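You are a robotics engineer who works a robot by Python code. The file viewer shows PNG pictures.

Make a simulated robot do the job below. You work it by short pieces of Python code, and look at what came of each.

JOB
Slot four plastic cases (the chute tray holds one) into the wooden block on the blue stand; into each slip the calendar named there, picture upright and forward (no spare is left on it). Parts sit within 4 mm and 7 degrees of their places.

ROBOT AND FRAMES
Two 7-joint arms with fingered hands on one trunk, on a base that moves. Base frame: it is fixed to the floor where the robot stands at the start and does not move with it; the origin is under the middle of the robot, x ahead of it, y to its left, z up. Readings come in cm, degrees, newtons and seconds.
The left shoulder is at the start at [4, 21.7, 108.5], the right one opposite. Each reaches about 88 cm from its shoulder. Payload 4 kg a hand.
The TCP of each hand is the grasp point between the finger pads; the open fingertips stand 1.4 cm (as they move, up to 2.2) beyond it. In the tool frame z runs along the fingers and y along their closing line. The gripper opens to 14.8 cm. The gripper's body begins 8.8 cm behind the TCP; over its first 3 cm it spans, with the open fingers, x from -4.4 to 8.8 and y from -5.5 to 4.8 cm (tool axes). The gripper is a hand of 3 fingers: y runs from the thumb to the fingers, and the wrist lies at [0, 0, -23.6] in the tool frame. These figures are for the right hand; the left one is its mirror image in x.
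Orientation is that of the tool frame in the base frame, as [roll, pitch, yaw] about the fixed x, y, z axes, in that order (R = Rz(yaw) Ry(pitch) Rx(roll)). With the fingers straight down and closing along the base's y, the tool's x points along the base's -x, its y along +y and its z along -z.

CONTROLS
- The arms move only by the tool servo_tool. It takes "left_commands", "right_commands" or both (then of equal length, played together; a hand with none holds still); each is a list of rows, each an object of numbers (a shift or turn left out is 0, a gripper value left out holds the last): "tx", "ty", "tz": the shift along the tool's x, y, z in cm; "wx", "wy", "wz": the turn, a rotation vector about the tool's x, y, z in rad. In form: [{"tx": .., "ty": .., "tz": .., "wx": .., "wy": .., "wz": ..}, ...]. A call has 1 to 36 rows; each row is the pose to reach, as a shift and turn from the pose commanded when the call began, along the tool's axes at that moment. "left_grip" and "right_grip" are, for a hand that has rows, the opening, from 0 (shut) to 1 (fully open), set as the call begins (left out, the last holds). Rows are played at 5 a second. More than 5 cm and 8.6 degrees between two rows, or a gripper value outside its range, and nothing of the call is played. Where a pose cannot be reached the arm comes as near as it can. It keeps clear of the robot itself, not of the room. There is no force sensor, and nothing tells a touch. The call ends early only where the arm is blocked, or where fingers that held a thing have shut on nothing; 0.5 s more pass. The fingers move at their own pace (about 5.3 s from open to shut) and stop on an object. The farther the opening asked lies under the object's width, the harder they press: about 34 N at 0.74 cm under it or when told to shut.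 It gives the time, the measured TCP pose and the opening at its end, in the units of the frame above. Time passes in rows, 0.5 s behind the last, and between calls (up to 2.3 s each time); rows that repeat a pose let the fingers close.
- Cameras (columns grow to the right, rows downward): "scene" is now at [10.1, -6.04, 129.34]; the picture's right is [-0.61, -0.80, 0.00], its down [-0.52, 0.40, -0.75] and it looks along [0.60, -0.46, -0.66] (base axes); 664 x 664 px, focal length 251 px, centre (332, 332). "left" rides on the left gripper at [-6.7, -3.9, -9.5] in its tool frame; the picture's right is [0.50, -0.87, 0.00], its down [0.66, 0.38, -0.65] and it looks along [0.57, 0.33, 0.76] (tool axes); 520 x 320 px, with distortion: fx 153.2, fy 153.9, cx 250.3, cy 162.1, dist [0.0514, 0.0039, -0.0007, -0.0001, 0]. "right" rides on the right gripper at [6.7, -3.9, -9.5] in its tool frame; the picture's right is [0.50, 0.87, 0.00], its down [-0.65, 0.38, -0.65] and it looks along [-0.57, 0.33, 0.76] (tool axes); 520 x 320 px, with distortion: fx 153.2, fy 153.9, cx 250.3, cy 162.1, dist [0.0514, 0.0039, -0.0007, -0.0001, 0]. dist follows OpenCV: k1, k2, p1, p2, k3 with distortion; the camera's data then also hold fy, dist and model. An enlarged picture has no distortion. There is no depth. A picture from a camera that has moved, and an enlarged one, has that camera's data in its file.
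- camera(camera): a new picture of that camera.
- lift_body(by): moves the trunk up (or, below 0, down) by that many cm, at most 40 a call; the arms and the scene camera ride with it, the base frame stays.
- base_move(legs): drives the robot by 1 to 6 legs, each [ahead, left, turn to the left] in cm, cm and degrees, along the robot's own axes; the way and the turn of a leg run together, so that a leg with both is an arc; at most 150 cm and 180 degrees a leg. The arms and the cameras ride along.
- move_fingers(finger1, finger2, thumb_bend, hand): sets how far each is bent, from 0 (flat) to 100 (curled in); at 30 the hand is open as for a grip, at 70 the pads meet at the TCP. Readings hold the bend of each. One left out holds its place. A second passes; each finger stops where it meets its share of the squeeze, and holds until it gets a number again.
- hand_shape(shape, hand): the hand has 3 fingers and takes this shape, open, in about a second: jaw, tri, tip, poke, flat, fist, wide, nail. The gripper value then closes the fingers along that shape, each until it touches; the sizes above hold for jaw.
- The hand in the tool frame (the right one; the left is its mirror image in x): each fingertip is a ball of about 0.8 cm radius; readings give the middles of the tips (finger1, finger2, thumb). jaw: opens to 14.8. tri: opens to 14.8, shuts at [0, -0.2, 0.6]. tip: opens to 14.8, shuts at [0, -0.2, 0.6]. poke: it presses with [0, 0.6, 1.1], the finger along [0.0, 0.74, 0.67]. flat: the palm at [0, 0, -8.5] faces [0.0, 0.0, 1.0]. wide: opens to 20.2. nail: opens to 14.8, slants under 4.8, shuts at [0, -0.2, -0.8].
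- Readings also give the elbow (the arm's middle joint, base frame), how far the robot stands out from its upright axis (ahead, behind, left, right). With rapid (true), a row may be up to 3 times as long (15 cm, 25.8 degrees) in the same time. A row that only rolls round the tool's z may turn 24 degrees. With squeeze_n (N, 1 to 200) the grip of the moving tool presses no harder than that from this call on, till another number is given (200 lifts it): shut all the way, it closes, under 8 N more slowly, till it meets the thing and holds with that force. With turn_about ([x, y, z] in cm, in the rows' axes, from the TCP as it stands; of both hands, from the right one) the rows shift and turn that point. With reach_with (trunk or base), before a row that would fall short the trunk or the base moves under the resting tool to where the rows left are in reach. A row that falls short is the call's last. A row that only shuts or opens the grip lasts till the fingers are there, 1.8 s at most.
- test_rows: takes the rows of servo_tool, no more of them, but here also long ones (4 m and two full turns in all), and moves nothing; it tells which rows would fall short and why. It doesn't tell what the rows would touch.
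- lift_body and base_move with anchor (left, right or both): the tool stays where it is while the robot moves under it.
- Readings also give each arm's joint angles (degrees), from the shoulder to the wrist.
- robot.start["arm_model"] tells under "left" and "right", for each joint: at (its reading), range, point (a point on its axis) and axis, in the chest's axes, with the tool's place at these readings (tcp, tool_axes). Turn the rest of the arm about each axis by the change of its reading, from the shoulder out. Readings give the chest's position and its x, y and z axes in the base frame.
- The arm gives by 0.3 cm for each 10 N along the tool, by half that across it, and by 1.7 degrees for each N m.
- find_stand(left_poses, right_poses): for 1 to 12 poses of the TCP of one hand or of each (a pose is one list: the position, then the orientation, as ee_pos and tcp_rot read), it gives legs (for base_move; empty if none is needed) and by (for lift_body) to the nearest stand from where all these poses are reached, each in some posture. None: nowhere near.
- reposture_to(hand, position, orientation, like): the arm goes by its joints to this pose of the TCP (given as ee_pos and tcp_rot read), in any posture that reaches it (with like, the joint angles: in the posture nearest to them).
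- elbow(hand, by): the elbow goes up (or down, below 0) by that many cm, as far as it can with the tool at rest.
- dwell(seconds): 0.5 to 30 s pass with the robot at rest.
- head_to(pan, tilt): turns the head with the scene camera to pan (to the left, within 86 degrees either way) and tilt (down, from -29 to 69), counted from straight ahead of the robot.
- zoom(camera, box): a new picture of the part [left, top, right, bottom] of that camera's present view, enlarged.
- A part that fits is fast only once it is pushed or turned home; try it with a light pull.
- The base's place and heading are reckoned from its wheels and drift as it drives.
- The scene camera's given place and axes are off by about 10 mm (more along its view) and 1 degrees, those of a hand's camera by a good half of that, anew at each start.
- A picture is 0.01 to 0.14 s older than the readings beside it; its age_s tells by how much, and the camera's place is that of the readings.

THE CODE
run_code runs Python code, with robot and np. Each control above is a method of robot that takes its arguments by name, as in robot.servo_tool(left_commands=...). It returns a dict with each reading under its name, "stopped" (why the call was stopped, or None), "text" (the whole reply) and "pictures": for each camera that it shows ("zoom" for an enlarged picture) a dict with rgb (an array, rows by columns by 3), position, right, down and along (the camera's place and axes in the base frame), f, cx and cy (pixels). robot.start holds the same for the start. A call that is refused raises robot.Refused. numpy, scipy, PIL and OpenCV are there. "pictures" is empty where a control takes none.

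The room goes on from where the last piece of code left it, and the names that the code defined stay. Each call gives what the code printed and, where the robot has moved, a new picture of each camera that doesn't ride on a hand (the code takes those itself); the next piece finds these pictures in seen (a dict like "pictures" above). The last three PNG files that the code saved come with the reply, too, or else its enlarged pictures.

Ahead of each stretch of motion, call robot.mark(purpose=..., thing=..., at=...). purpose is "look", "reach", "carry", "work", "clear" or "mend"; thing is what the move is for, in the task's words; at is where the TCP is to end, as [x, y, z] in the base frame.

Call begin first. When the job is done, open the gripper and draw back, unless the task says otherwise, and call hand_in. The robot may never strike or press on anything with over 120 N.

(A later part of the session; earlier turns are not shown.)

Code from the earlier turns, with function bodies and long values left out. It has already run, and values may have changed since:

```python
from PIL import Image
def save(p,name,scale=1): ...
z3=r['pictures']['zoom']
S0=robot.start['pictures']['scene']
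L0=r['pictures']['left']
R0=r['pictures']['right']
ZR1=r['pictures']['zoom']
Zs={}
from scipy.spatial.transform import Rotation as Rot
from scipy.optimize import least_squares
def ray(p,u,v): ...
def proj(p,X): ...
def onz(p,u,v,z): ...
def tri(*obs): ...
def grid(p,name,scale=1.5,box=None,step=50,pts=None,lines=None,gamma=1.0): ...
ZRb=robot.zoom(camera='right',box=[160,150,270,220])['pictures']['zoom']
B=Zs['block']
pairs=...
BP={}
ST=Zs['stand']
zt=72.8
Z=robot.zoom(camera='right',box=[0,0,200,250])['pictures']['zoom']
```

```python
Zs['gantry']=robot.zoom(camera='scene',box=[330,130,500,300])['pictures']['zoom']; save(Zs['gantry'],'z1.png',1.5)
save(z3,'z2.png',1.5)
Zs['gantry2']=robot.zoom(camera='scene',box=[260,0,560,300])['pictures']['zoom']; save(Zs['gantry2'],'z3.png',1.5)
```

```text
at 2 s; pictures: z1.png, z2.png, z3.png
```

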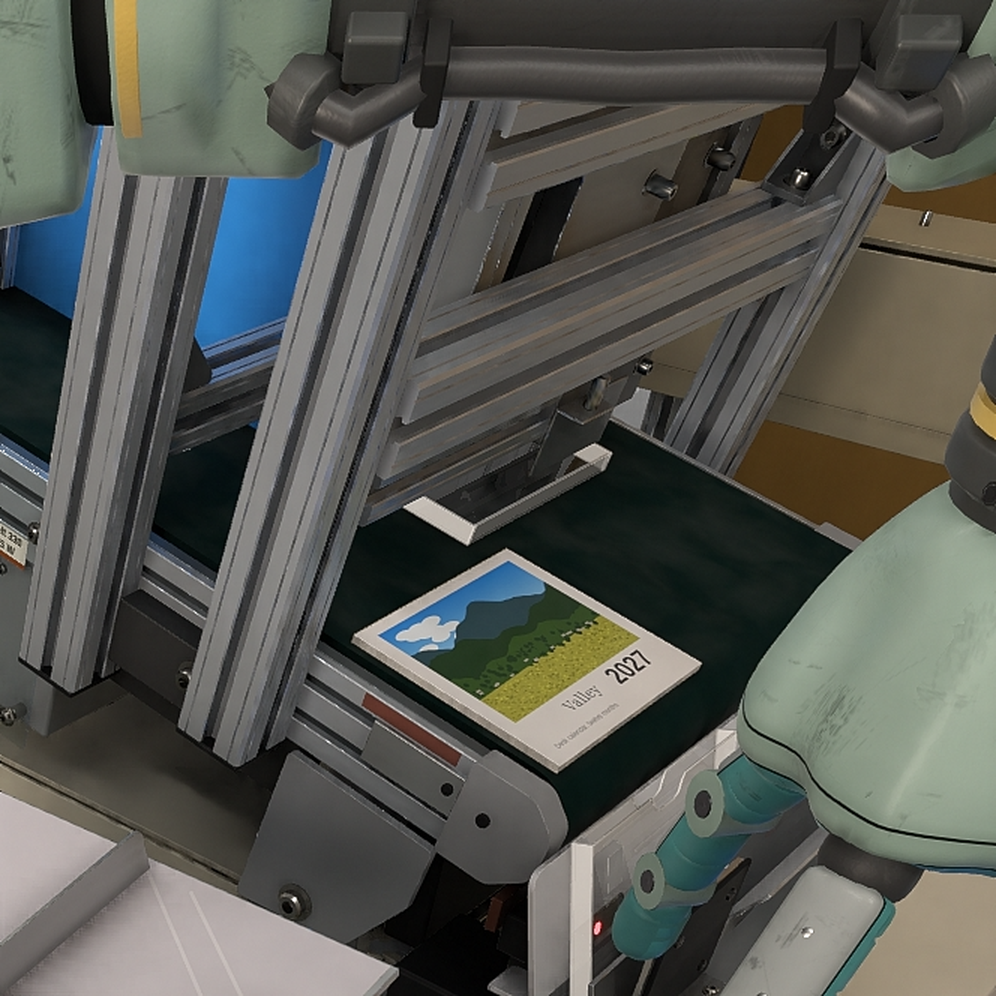

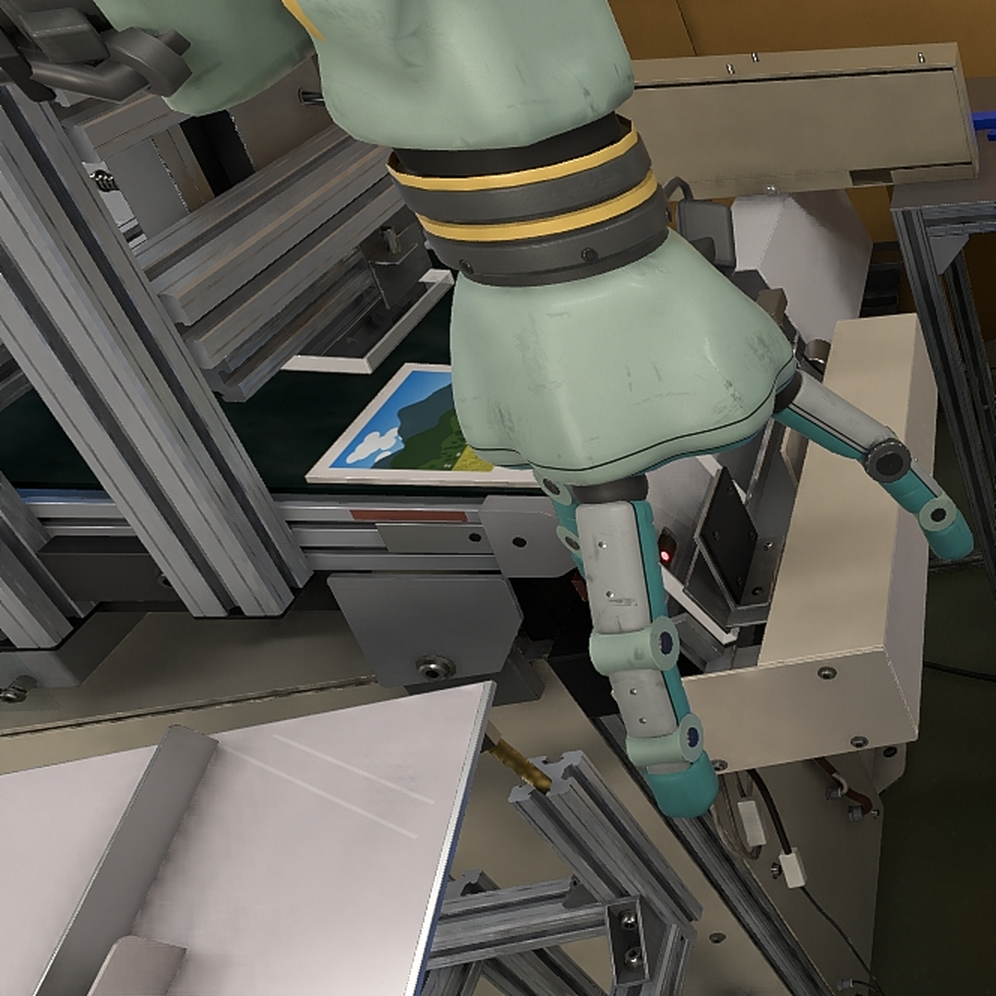

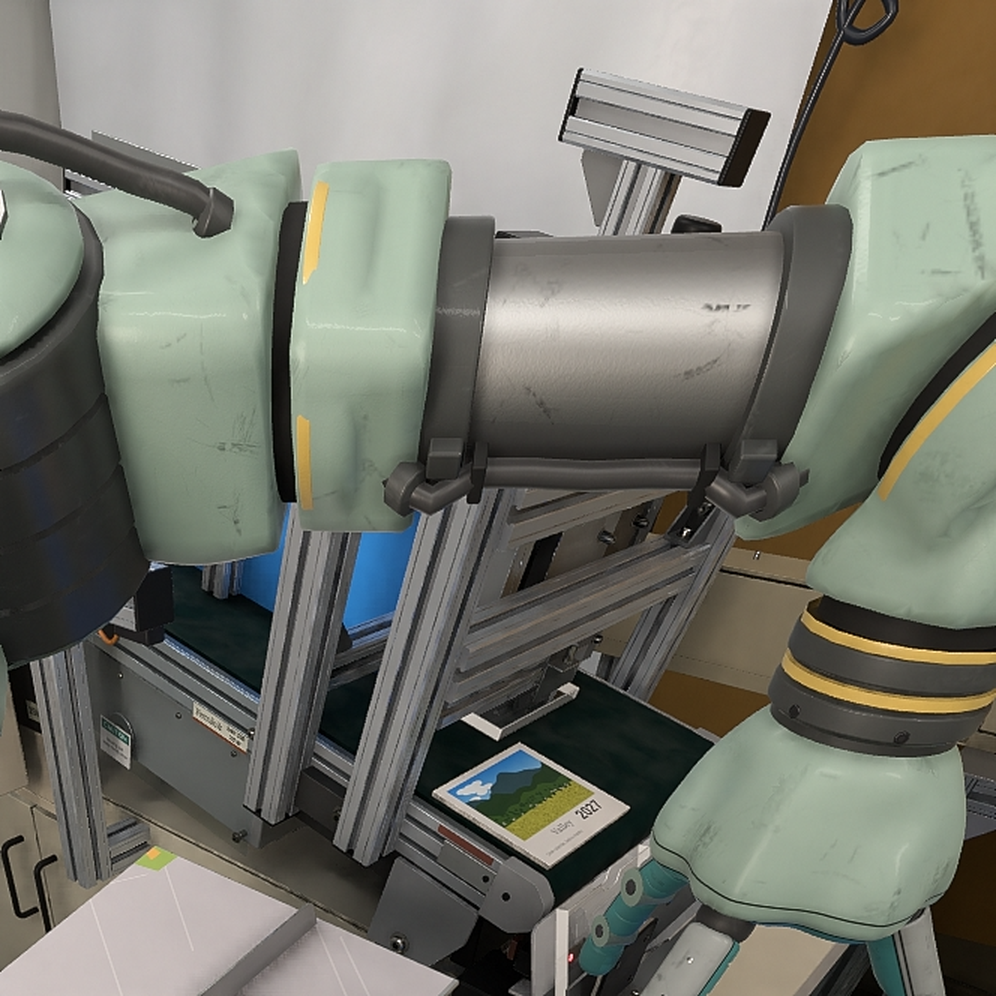

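```python
G=Zs['gantry']; C=Zs['chute']
def t2(pa,a,pb,b,sa=1.5,sb=1.5): return tri((pa,a[0]/sa,a[1]/sa),(pb,b[0]/sb,b[1]/sb))
print('post bottom',t2(G,(238,767),z3,(284,615)))
print('cal NL',t2(G,(353,637),z3,(306,478)))
print('cal FL',t2(G,(505,549),z3,(407,364)))
print('roller dot',t2(G,(483,821),z3,(520,542)))
print('dot2',t2(G,(447,790),z3,(475,537)))
print('led',t2(C,(380,484),z3,(665,554)))
print('case bottom near',t2(C,(368,717),z3,(727,644)))
print('screw',t2(C,(478,655),z3,(757,591)))
print('cross bar end',t2(G,(412,420),z3,(185,322)))
print('blk plate top far',t2(C,(617,375),z3,(724,470)))
# arm model
AM=robot.start['arm_model']
def fk(h,q):
    m=AM[h]; T=np.eye(4); pts=[]
    for i in range(7):
        p=np.array(m['point'][i]); a=np.array(m['axis'][i]); a=a/np.linalg.norm(a)
        pts.append((T@np.r_[p,1])[:3])
        R=Rot.from_rotvec(a*np.radians(q[i]-m['at'][i])).as_matrix()
        Ti=np.eye(4); Ti[:3,:3]=R; Ti[:3,3]=p-R@p; T=T@Ti
    return (T@np.r_[m['tcp'],1])[:3], T[:3,:3]@np.array(m['tool_axes']).T, np.array(pts)
def Rz(a): return Rot.from_euler('z',a,degrees=True).as_matrix()
def E(r): return Rot.from_euler('xyz',r,degrees=True).as_matrix()
def toE(R): return Rot.from_matrix(R).as_euler('xyz',degrees=True)
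def ik(h,P,R,base,q0,zc=108.38):
    Rb=Rz(base[2]); c=np.array([base[0],base[1],zc])+Rb@[0.47,0.3,0]
    Pl=Rb.T@(np.array(P)-c); Rl=Rb.T@R; rg=np.array(AM[h]['range']); q0=np.clip(np.array(q0,float),rg[:,0]+.01,rg[:,1]-.01)
    def f(q):
        p,r,_=fk(h,q); return np.r_[p-Pl,20*Rot.from_matrix(r@Rl.T).as_rotvec(),0.003*(q-q0)]
    s=least_squares(f,q0,bounds=(rg[:,0],rg[:,1]))
    p,r,pts=fk(h,s.x)
    return s.x,np.linalg.norm(s.fun[:6]),(pts@Rb.T+c)
q=np.array(AM['left']['at'])
for base in ([4,-5,-45],[3,-7,-55]):
  for yawend in (180,0):
    q=np.array(AM['left']['at'])
    P0=Rz(base[2])@[44.8,-6.4,102.5]+[base[0],base[1],0]; y0=180+base[2]
    for s in np.linspace(0,1,8):
        P=P0*(1-s)+s*np.array([81,-4,100]); q,e,pts=ik('left',P,E([180,0,y0*(1-s)+s*yawend]),base,q)
    print(base,yawend,q,round(e,2),pts[3])
    q,e,pts=ik('left',[81,-4,91],E([180,0,yawend]),base,q); print('   ',q,round(e,2),pts[3])
    q,e,pts=ik('left',[81,-4,105],E([180,0,yawend]),base,q); print('   ',q,round(e,2),pts[3])
```

```text
post bottom (array([79.43, 15.6 , 90.03]), [0.14, 0.14])
cal NL (array([83.05, 11.32, 96.1 ]), [0.08, 0.08])
cal FL (array([96.05,  5.53, 96.24]), [0.13, 0.13])
roller dot (array([76.54,  3.08, 91.25]), [0.01, 0.01])
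dot2 (array([77.48,  5.06, 92.  ]), [0.01, 0.01])
led (array([78.75, -3.62, 85.35]), [0.09, 0.09])
case bottom near (array([70.17, -4.65, 82.55]), [0.01, 0.01])
screw (array([75.68, -7.89, 81.71]), [0.06, 0.06])
cross bar end (array([ 76.63,   9.66, 108.19]), [0.1, 0.1])
blk plate top far (array([80.45, -9.44, 89.48]), [0.1, 0.1])
[4, -5, -45] 180 [ 119.21   50.31 -121.81   46.72 -111.53  119.08  -93.06] 0.0 [ 57.41  10.41 119.42]
    [ 109.44   55.35 -116.86   55.02 -108.91  106.52  -82.04] 0.0 [ 58.35  12.36 114.82]
    [ 123.16   45.02 -126.91   37.17 -111.57  126.32 -102.79] 0.0 [ 56.59   7.93 122.01]
[4, -5, -45] 0 [ 139.23   59.45 -147.    106.28 -127.47   75.11 -172.  ] 17.39 [ 54.76  18.93 121.9 ]
    [ 128.17   60.97 -147.    104.15 -130.53   67.53 -172.  ] 15.0 [ 56.31  18.11 118.29]
    [ 144.96   58.24 -147.    106.38 -125.33   77.88 -172.  ] 18.71 [ 53.71  19.38 123.85]
[3, -7, -55] 180 [ 132.45   67.94 -127.29   55.69 -123.85  125.7   -95.61] 0.0 [ 57.93  10.69 117.82]
    [ 121.11   73.39 -123.52   62.84 -117.01  110.88  -84.03] 0.0 [ 58.37  12.36 113.62]
    [ 138.45   62.05 -134.96   48.17 -121.83  130.4  -102.91] 0.0 [ 57.23   8.74 121.23]
[3, -7, -55] 0 [ 143.4    72.14 -147.    106.75 -138.35   92.43 -172.  ] 20.9 [ 57.07  14.18 117.14]
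    [ 130.73   75.22 -147.    105.17 -141.9    81.85 -172.  ] 18.05 [ 57.75  14.31 113.6 ]
    [ 150.22   70.29 -147.    106.62 -135.76   96.17 -172.  ] 22.3 [ 56.4   14.4  119.17]
at 2 s; pictures: none, as the robot has not moved
```

```python
from scipy.spatial.transform import Slerp
last=None
def upd(r):
    global last
    last=r
    if r.get('stopped'): print('STOPPED:',r['stopped'])
    return r
def pose(h='left'): return np.array(last[h+'_ee_pos'],float),E(last[h+'_tcp_rot'])
def brief(h='left'):
    print('t',last['t'],'pos',last[h+'_ee_pos'],'rot',last[h+'_tcp_rot'],'w',last[h+'_grip_width'],'bend',last[h+'_bend'],'tips',np.array(last[h+'_fingertips']).tolist(),'\n  q',last[h+'_joint angles'],'elb',last[h+'_elbow'],'base',last['robot x, y, heading'],'chest',last['chest position'])
def leg_to(cur,tgt):
    th=np.radians(tgt[2]-cur[2]); d=(Rz(-cur[2])@[tgt[0]-cur[0],tgt[1]-cur[1],0])
    v=Rz(-np.degrees(th)/2)@d/(np.sinc(th/2/np.pi))
    return [float(v[0]),float(v[1]),float(np.degrees(th))]
lg=leg_to([-0.05,-0.48,0.1],[3,-4,-42]); print(lg)
robot.mark(purpose='reach',thing='plastic case in the chute tray',at=[76.6,-7.4,103])
r=upd(robot.base_move(legs=[lg])); print(r['text'])
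```

```text
[4.2008265858265945, -2.246973843405731, -42.1]
t: 4.2
left_ee_pos: [31.14, -38.86, 102.46]
left_tcp_rot: [180.0, -0.2, 137.4]
left_grip_width: 14.79
left_shape: jaw
left_bend: [30.0, 30.0, 30.0]
left_fingertips: [[-7.07, 4.15, 0.63], [7.1, 4.09, 0.59], [0.03, -8.16, 0.58]]
left_joint angles: [116.1, 2.6, -93.4, 83.4, -99.9, 110.8, -45.5]
left_elbow: [43.66, -13.67, 124.55]
right_ee_pos: [-27.72, -43.57, 105.01]
right_tcp_rot: [180.0, -0.1, 137.2]
right_grip_width: 14.77
right_shape: jaw
right_bend: [30.0, 30.0, 30.0]
right_fingertips: [[7.03, 4.1, 0.56], [-7.11, 4.01, 0.62], [0.0, -8.14, 0.61]]
right_joint angles: [120.8, 26.5, 50.4, 127.1, 17.7, 111.3, -109.9]
right_elbow: [-2.14, -53.48, 126.44]
trunk travel left (down, up): [-25.5, 25.1]
robot x, y, heading: [2.68, -3.7, -42.7]
stands out: [54.2, 27.6, 27.7, 59.4]
chest position: [3.18, -3.85, 108.44]
chest axes: [[0.7336, -0.6796, -0.0037], [0.6796, 0.7336, 0.0013], [0.0018, -0.0034, 1.0]]
head pan, tilt: [20.1, 45.0]
at 4 s; pictures: scene
```

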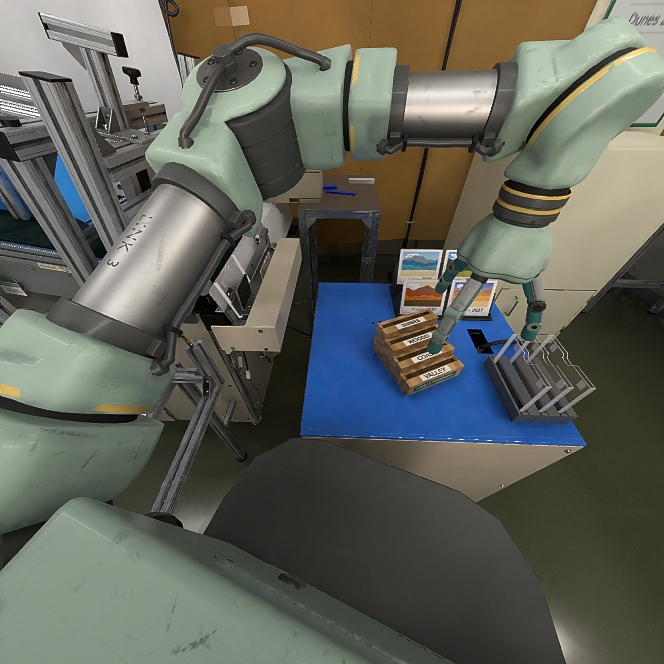

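```python
S2=seen['scene']
def cam(c): return robot.camera(camera=c)['pictures'][c]
def zoom_at(c,X,half,full=None):
    full=full or cam(c); u,v=proj(full,X)[0]; H,W=full['rgb'].shape[:2]
    hw=half; hh=half*H/W
    u=np.clip(u,hw,W-hw); v=np.clip(v,hh,H-hh)
    z=robot.zoom(camera=c,box=[float(u-hw),float(v-hh),float(u+hw),float(v+hh)])['pictures']['zoom']
    z['cam']=c; z['read']={k:v for k,v in last.items() if k not in('pictures','text')}
    return z
P={}
P['rack2']=zoom_at('scene',[26,-67,79],65,S2); save(P['rack2'],'z1.png',1.5)
P['chute2']=zoom_at('scene',[76,-8,88],55,S2); save(P['chute2'],'z2.png',1.5)
P['block2']=zoom_at('scene',[44,-46,78],55,S2)
R2=cam('right'); L2=cam('left')
Image.fromarray(np.vstack([L2['rgb'],R2['rgb']])).resize((1040,1280),Image.LANCZOS).save('z3.png')
```

```text
at 4 s; pictures: z1.png, z2.png, z3.png
```

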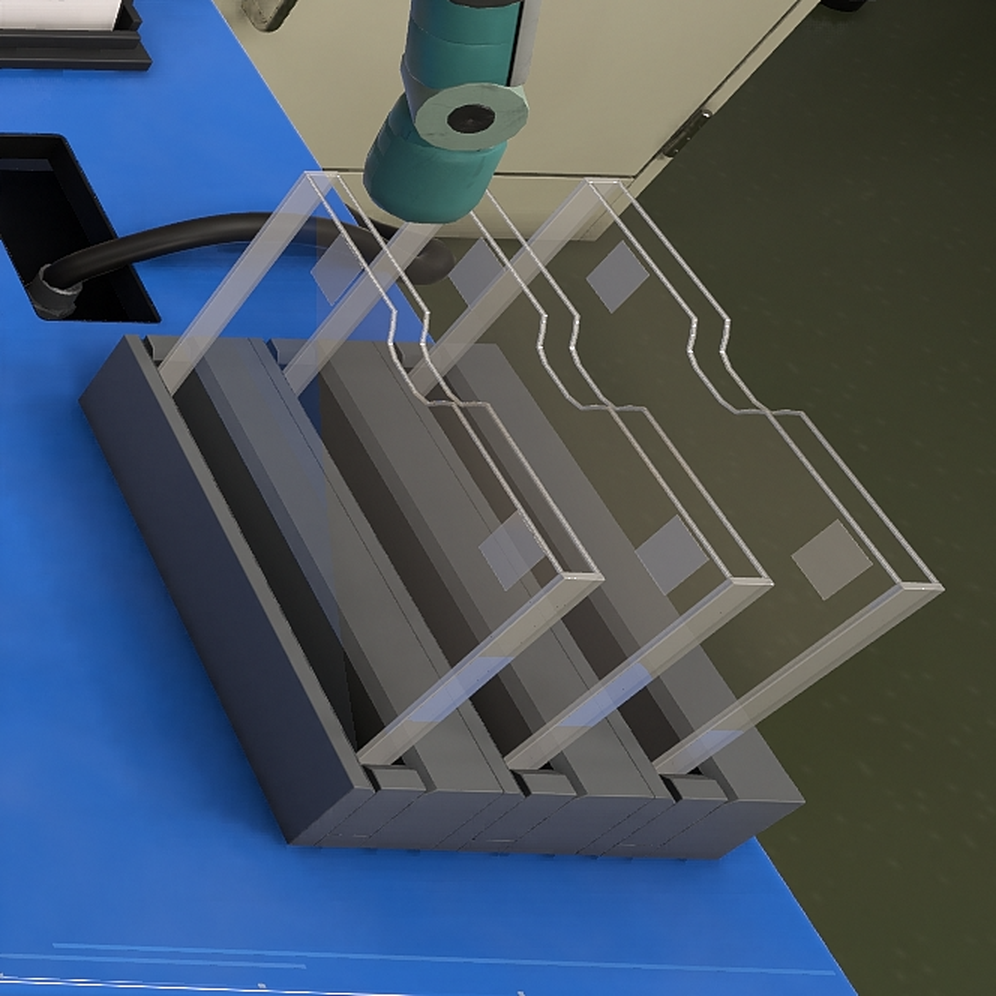

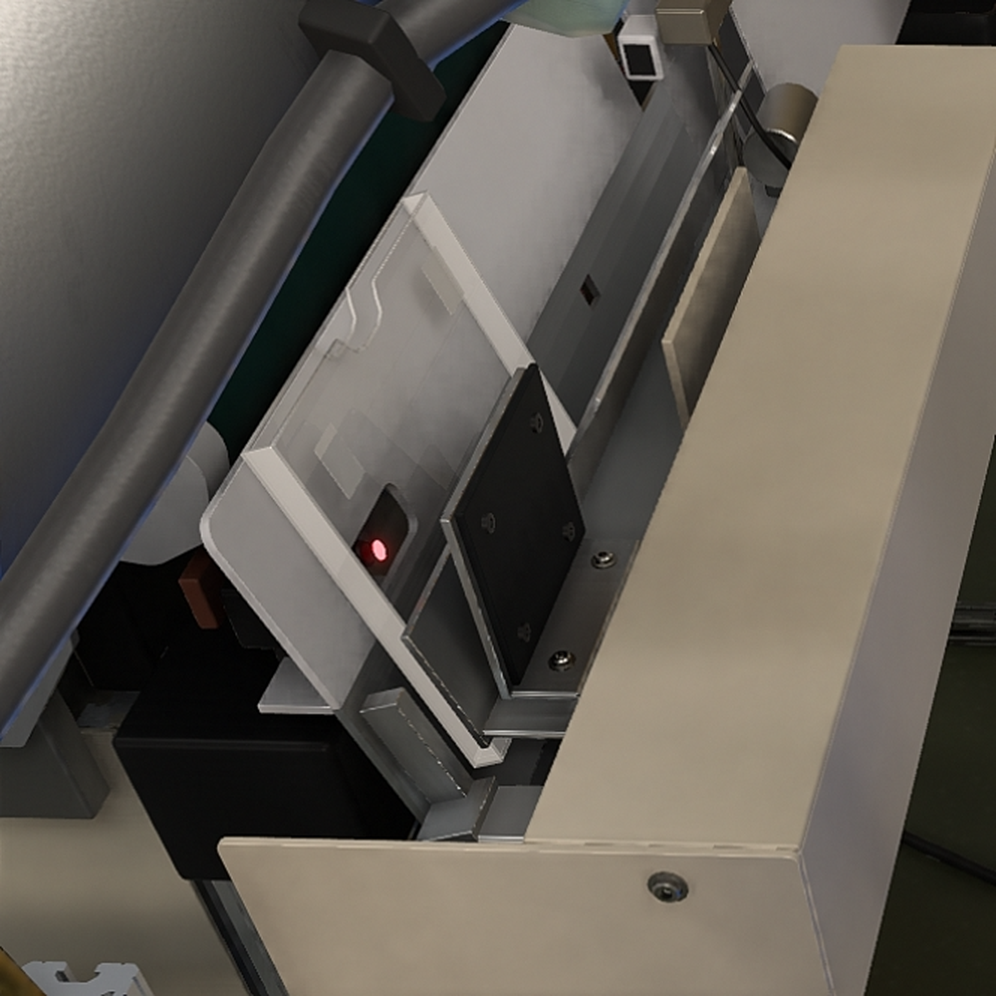

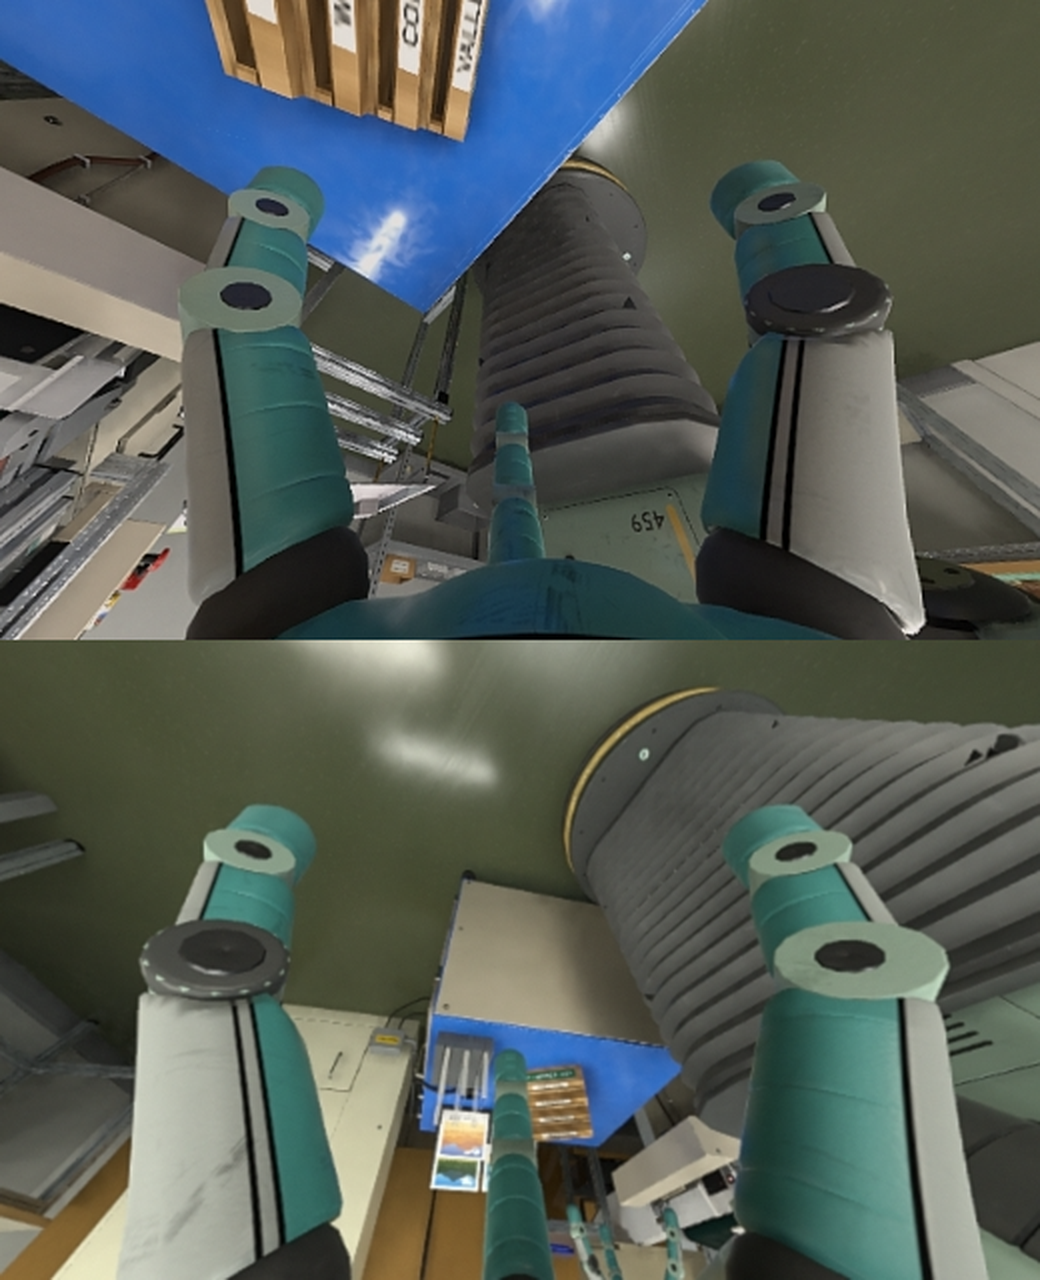

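```python
P['Lblock2']=zoom_at('left',[44.5,-40,80],80,L2); save(P['Lblock2'],'z1.png',2)
P['Rrack2']=zoom_at('right',[26,-67,80],50,R2); 
P['Rblock2']=zoom_at('right',[44,-46,79],45,R2)
Image.fromarray(np.vstack([P['Rrack2']['rgb'][:320],P['Rblock2']['rgb'][:320]])).resize((1040,1280),Image.LANCZOS).save('z2.png')
save(P['block2'],'z3.png',1.5)
print([ (k,v['rgb'].shape) for k,v in P.items()])
```

```text
[('rack2', (664, 664, 3)), ('chute2', (664, 664, 3)), ('block2', (664, 664, 3)), ('Lblock2', (321, 520, 3)), ('Rrack2', (321, 520, 3)), ('Rblock2', (321, 520, 3))]
at 4 s; pictures: z1.png, z2.png, z3.png
```

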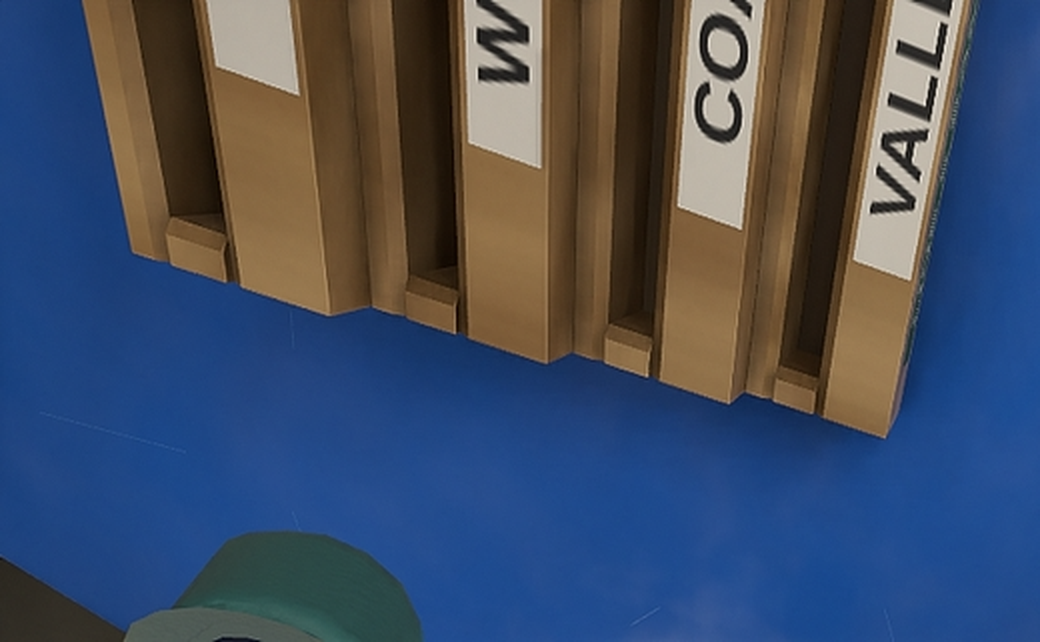

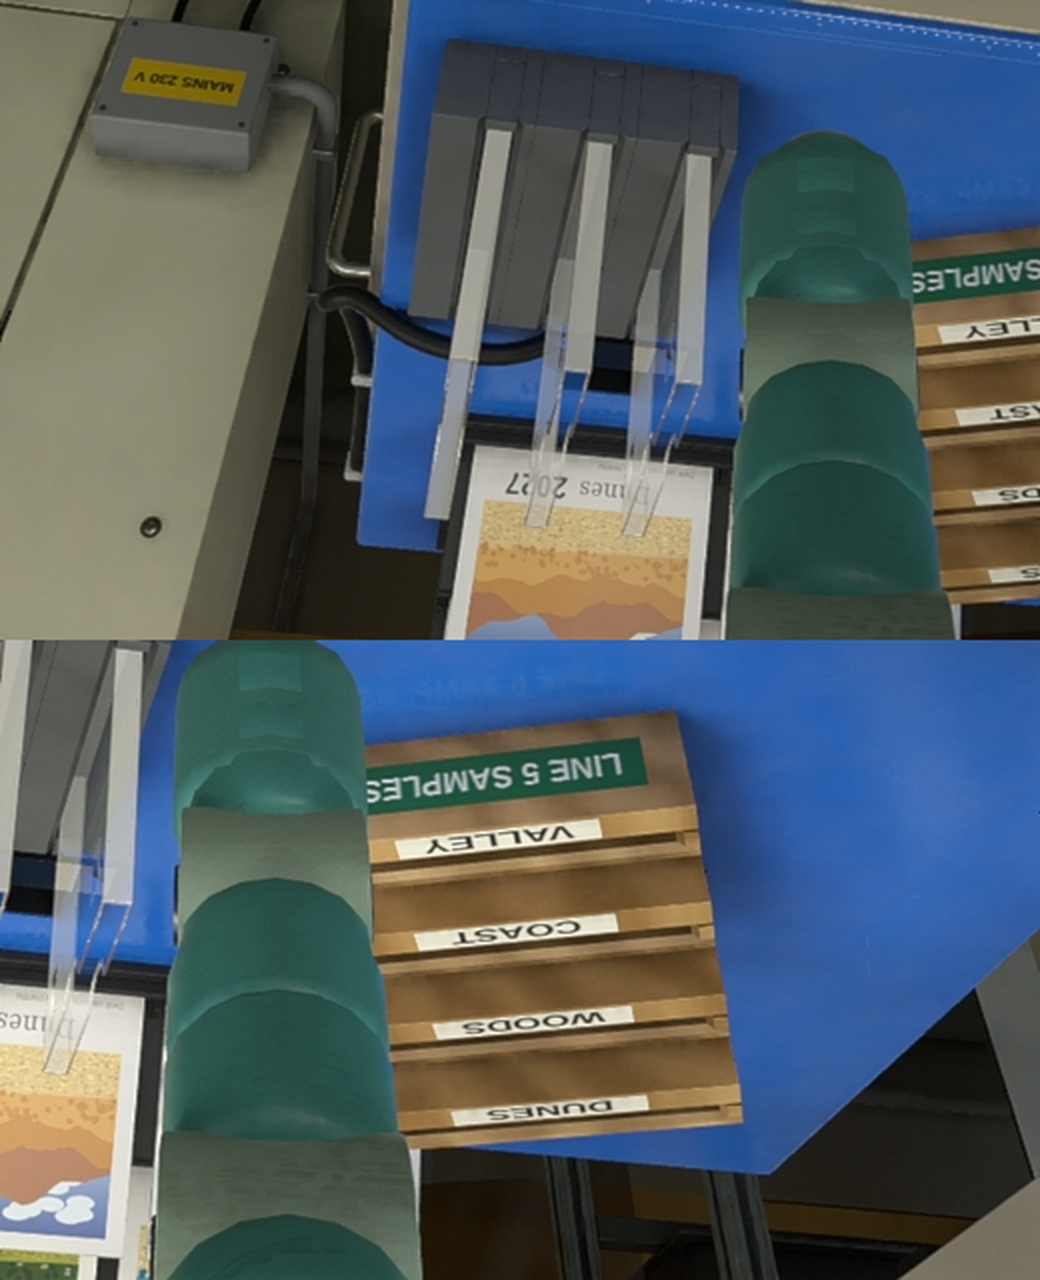

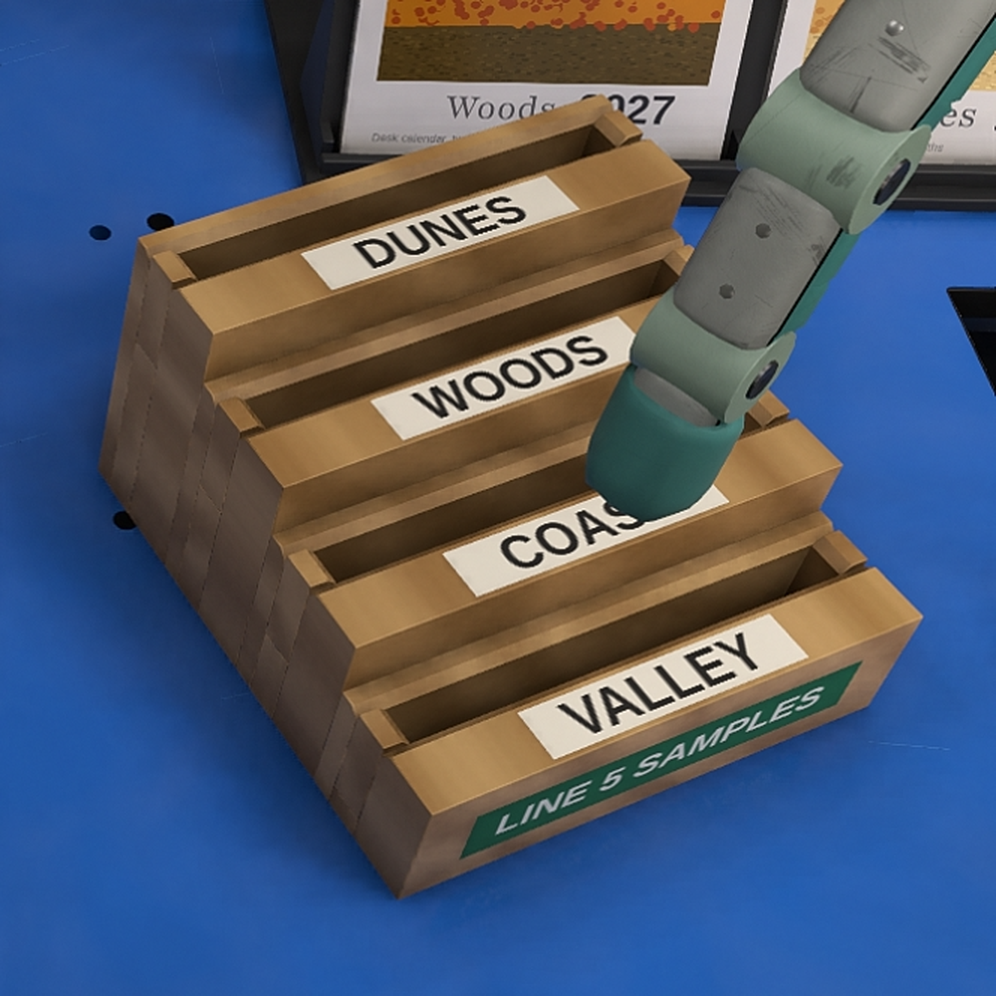

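```python
def path(P0,R0,wps,vmax=3.8,wmax=7.0,blend=3.0,nmin=2,ease=True):
    # wps: list of (P,R[,vmax]); returns poses per row on a rounded polyline with eased ends
    Ps=[np.array(P0,float)]+[np.array(w[0],float) for w in wps]; Rs=[R0]+[w[1] for w in wps]
    dP=[Ps[0]];dR=[Rs[0]];vm=[]
    for i,w in enumerate(wps):
        L=np.linalg.norm(Ps[i+1]-Ps[i]); rv=Rot.from_matrix(Rs[i+1]@Rs[i].T).as_rotvec(); A=np.degrees(np.linalg.norm(rv))
        n=max(2,int(max(L,A*0.3)/0.05))
        for k in range(1,n+1):
            dP.append(Ps[i]+(Ps[i+1]-Ps[i])*k/n); dR.append(Rot.from_rotvec(rv*k/n).as_matrix()@Rs[i]); vm.append(w[2] if len(w)>2 else vmax)
    dP=np.array(dP); Q=Rot.from_matrix(np.array(dR)).as_quat()
    for i in range(1,len(Q)):
        if Q[i]@Q[i-1]<0: Q[i]*=-1
    if len(wps)>1 and blend>0:
        m=int(blend/0.05); X=np.c_[dP,Q]; cs=np.vstack([np.zeros(7),np.cumsum(X,0)]); Y=X.copy()
        for i in range(len(X)):
            k=min(m,i,len(X)-1-i); Y[i]=(cs[i+k+1]-cs[i-k])/(2*k+1)
        dP,Q=Y[:,:3],Y[:,3:]
    RR=Rot.from_quat(Q)
    ds=np.linalg.norm(np.diff(dP,axis=0),axis=1); da=np.degrees((RR[1:]*RR[:-1].inv()).magnitude())
    dl=np.maximum(np.maximum(ds,da*3.8/wmax),1e-6); v=np.r_[vm[0],vm].astype(float)
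    acc=1.1
    v[0]=v[-1]=min(0.3,v[0],v[-1])
    for i in range(1,len(v)): v[i]=min(v[i],np.sqrt(v[i-1]**2+2*acc*dl[i-1]))
    for i in range(len(v)-2,-1,-1): v[i]=min(v[i],np.sqrt(v[i+1]**2+2*acc*dl[i]))
    t=np.r_[0,np.cumsum(dl/((v[1:]+v[:-1])/2))]; n=max(nmin,int(np.ceil(t[-1])))
    ts=np.linspace(0,t[-1],n+1)[1:]; sl=Slerp(t,RR)
    return [(np.array([np.interp(x,t,dP[:,j]) for j in range(3)]),sl(min(x,t[-1])).as_matrix()) for x in ts]
def rows_of(P0,R0,ps):
    out=[]
    for Pp,Rp in ps:
        t=R0.T@(Pp-P0); w=Rot.from_matrix(R0.T@Rp).as_rotvec()
        out.append(dict(zip(('tx','ty','tz','wx','wy','wz'),[round(float(x),5) for x in np.r_[t,w]])))
    return out
def go(wps,h='left',grip=None,test=False,hold=0,sq=None,**kw):
    P0,R0=pose(h); ps=path(P0,R0,wps,**kw); rows=rows_of(P0,R0,ps); rows+= [rows[-1]]*hold
    if len(rows)>36: raise Exception('too many rows %d'%len(rows))
    if test:
        print(len(rows),robot.test_rows(**{h+'_commands':rows})['text']); return
    a={h+'_commands':rows}
    if grip is not None: a[h+'_grip']=float(grip)
    if sq is not None: a['squeeze_n']=sq
    r=upd(robot.servo_tool(**a)); print(len(rows),'rows; err',pose(h)[0]-np.array(wps[-1][0]),np.degrees(Rot.from_matrix(pose(h)[1]@wps[-1][1].T).as_rotvec())); brief(h); return r
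def D(yaw): return E([180,0,yaw])
go([([67,-17,103],D(151)),([76.5,-7.4,101],D(155.5))],test=True)
robot.mark(purpose='reach',thing='plastic case in the chute tray',at=[67,-17,103])
r=go([([67,-17,103],D(151))],grip=0.55)
print(r['pictures'].keys())
L3=cam('left'); save(L3,'z1.png',2)
```

```text
18 every row is in reach
left fingertips at the last pose, as now bent (base frame): [[84.6, -6.5, 100.5], [71.7, -0.6, 100.5], [73.1, -14.8, 100.5]]
14 rows; err [-0.11  0.01  0.03] [-0.15 -0.26  0.  ]
t 8.2 pos [66.89, -16.99, 103.03] rot [-180.0, 0.3, 151.0] w 8.1 bend [48.0, 48.0, 48.0] tips [[-4.24, 2.42, 0.63], [4.23, 2.44, 0.56], [0.05, -4.8, 0.6]] 
  q [122.3, 40.5, -115.1, 71.0, -105.6, 116.4, -88.9] elb [54.12, 8.3, 122.92] base [2.68, -3.7, -42.7] chest [3.16, -3.86, 108.44]
dict_keys([])
at 8 s; pictures: scene, z1.png
```

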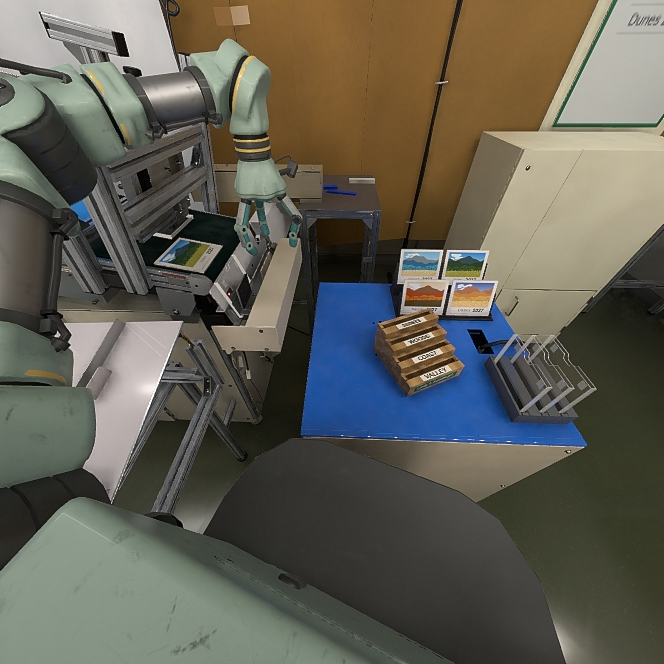

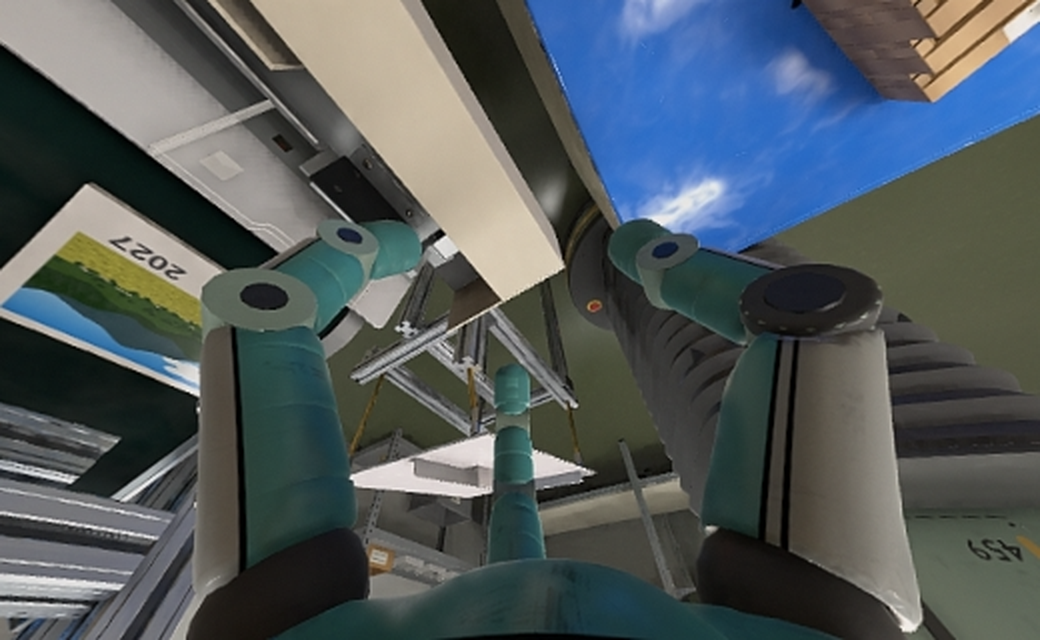

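```python
S3=seen['scene']
P['chute3']=zoom_at('scene',[76,-6,90],55,S3); save(P['chute3'],'z1.png',1.5)
P['hand3']=zoom_at('scene',[67,-17,108],55,S3); save(P['hand3'],'z3.png',1.5)
P['block3']=zoom_at('scene',[44,-46,78],55,S3)
P['rack3']=zoom_at('scene',[26,-67,79],60,S3)
P['cal3']=zoom_at('scene',[65,-70,82],55,S3)
P['Lchute3']=zoom_at('left',[80,-7.5,90],75,L3)
P['Lblock3']=zoom_at('left',[42,-40,78],70,L3)
def stack(ps,name,s=2):
    a=np.vstack([p['rgb'][:320] for p in ps]); Image.fromarray(a).resize((int(a.shape[1]*s),int(a.shape[0]*s)),Image.LANCZOS).save(name)
stack([P['Lchute3'],P['Lblock3']],'z2.png')
```

```text
at 8 s; pictures: z1.png, z3.png, z2.png
```

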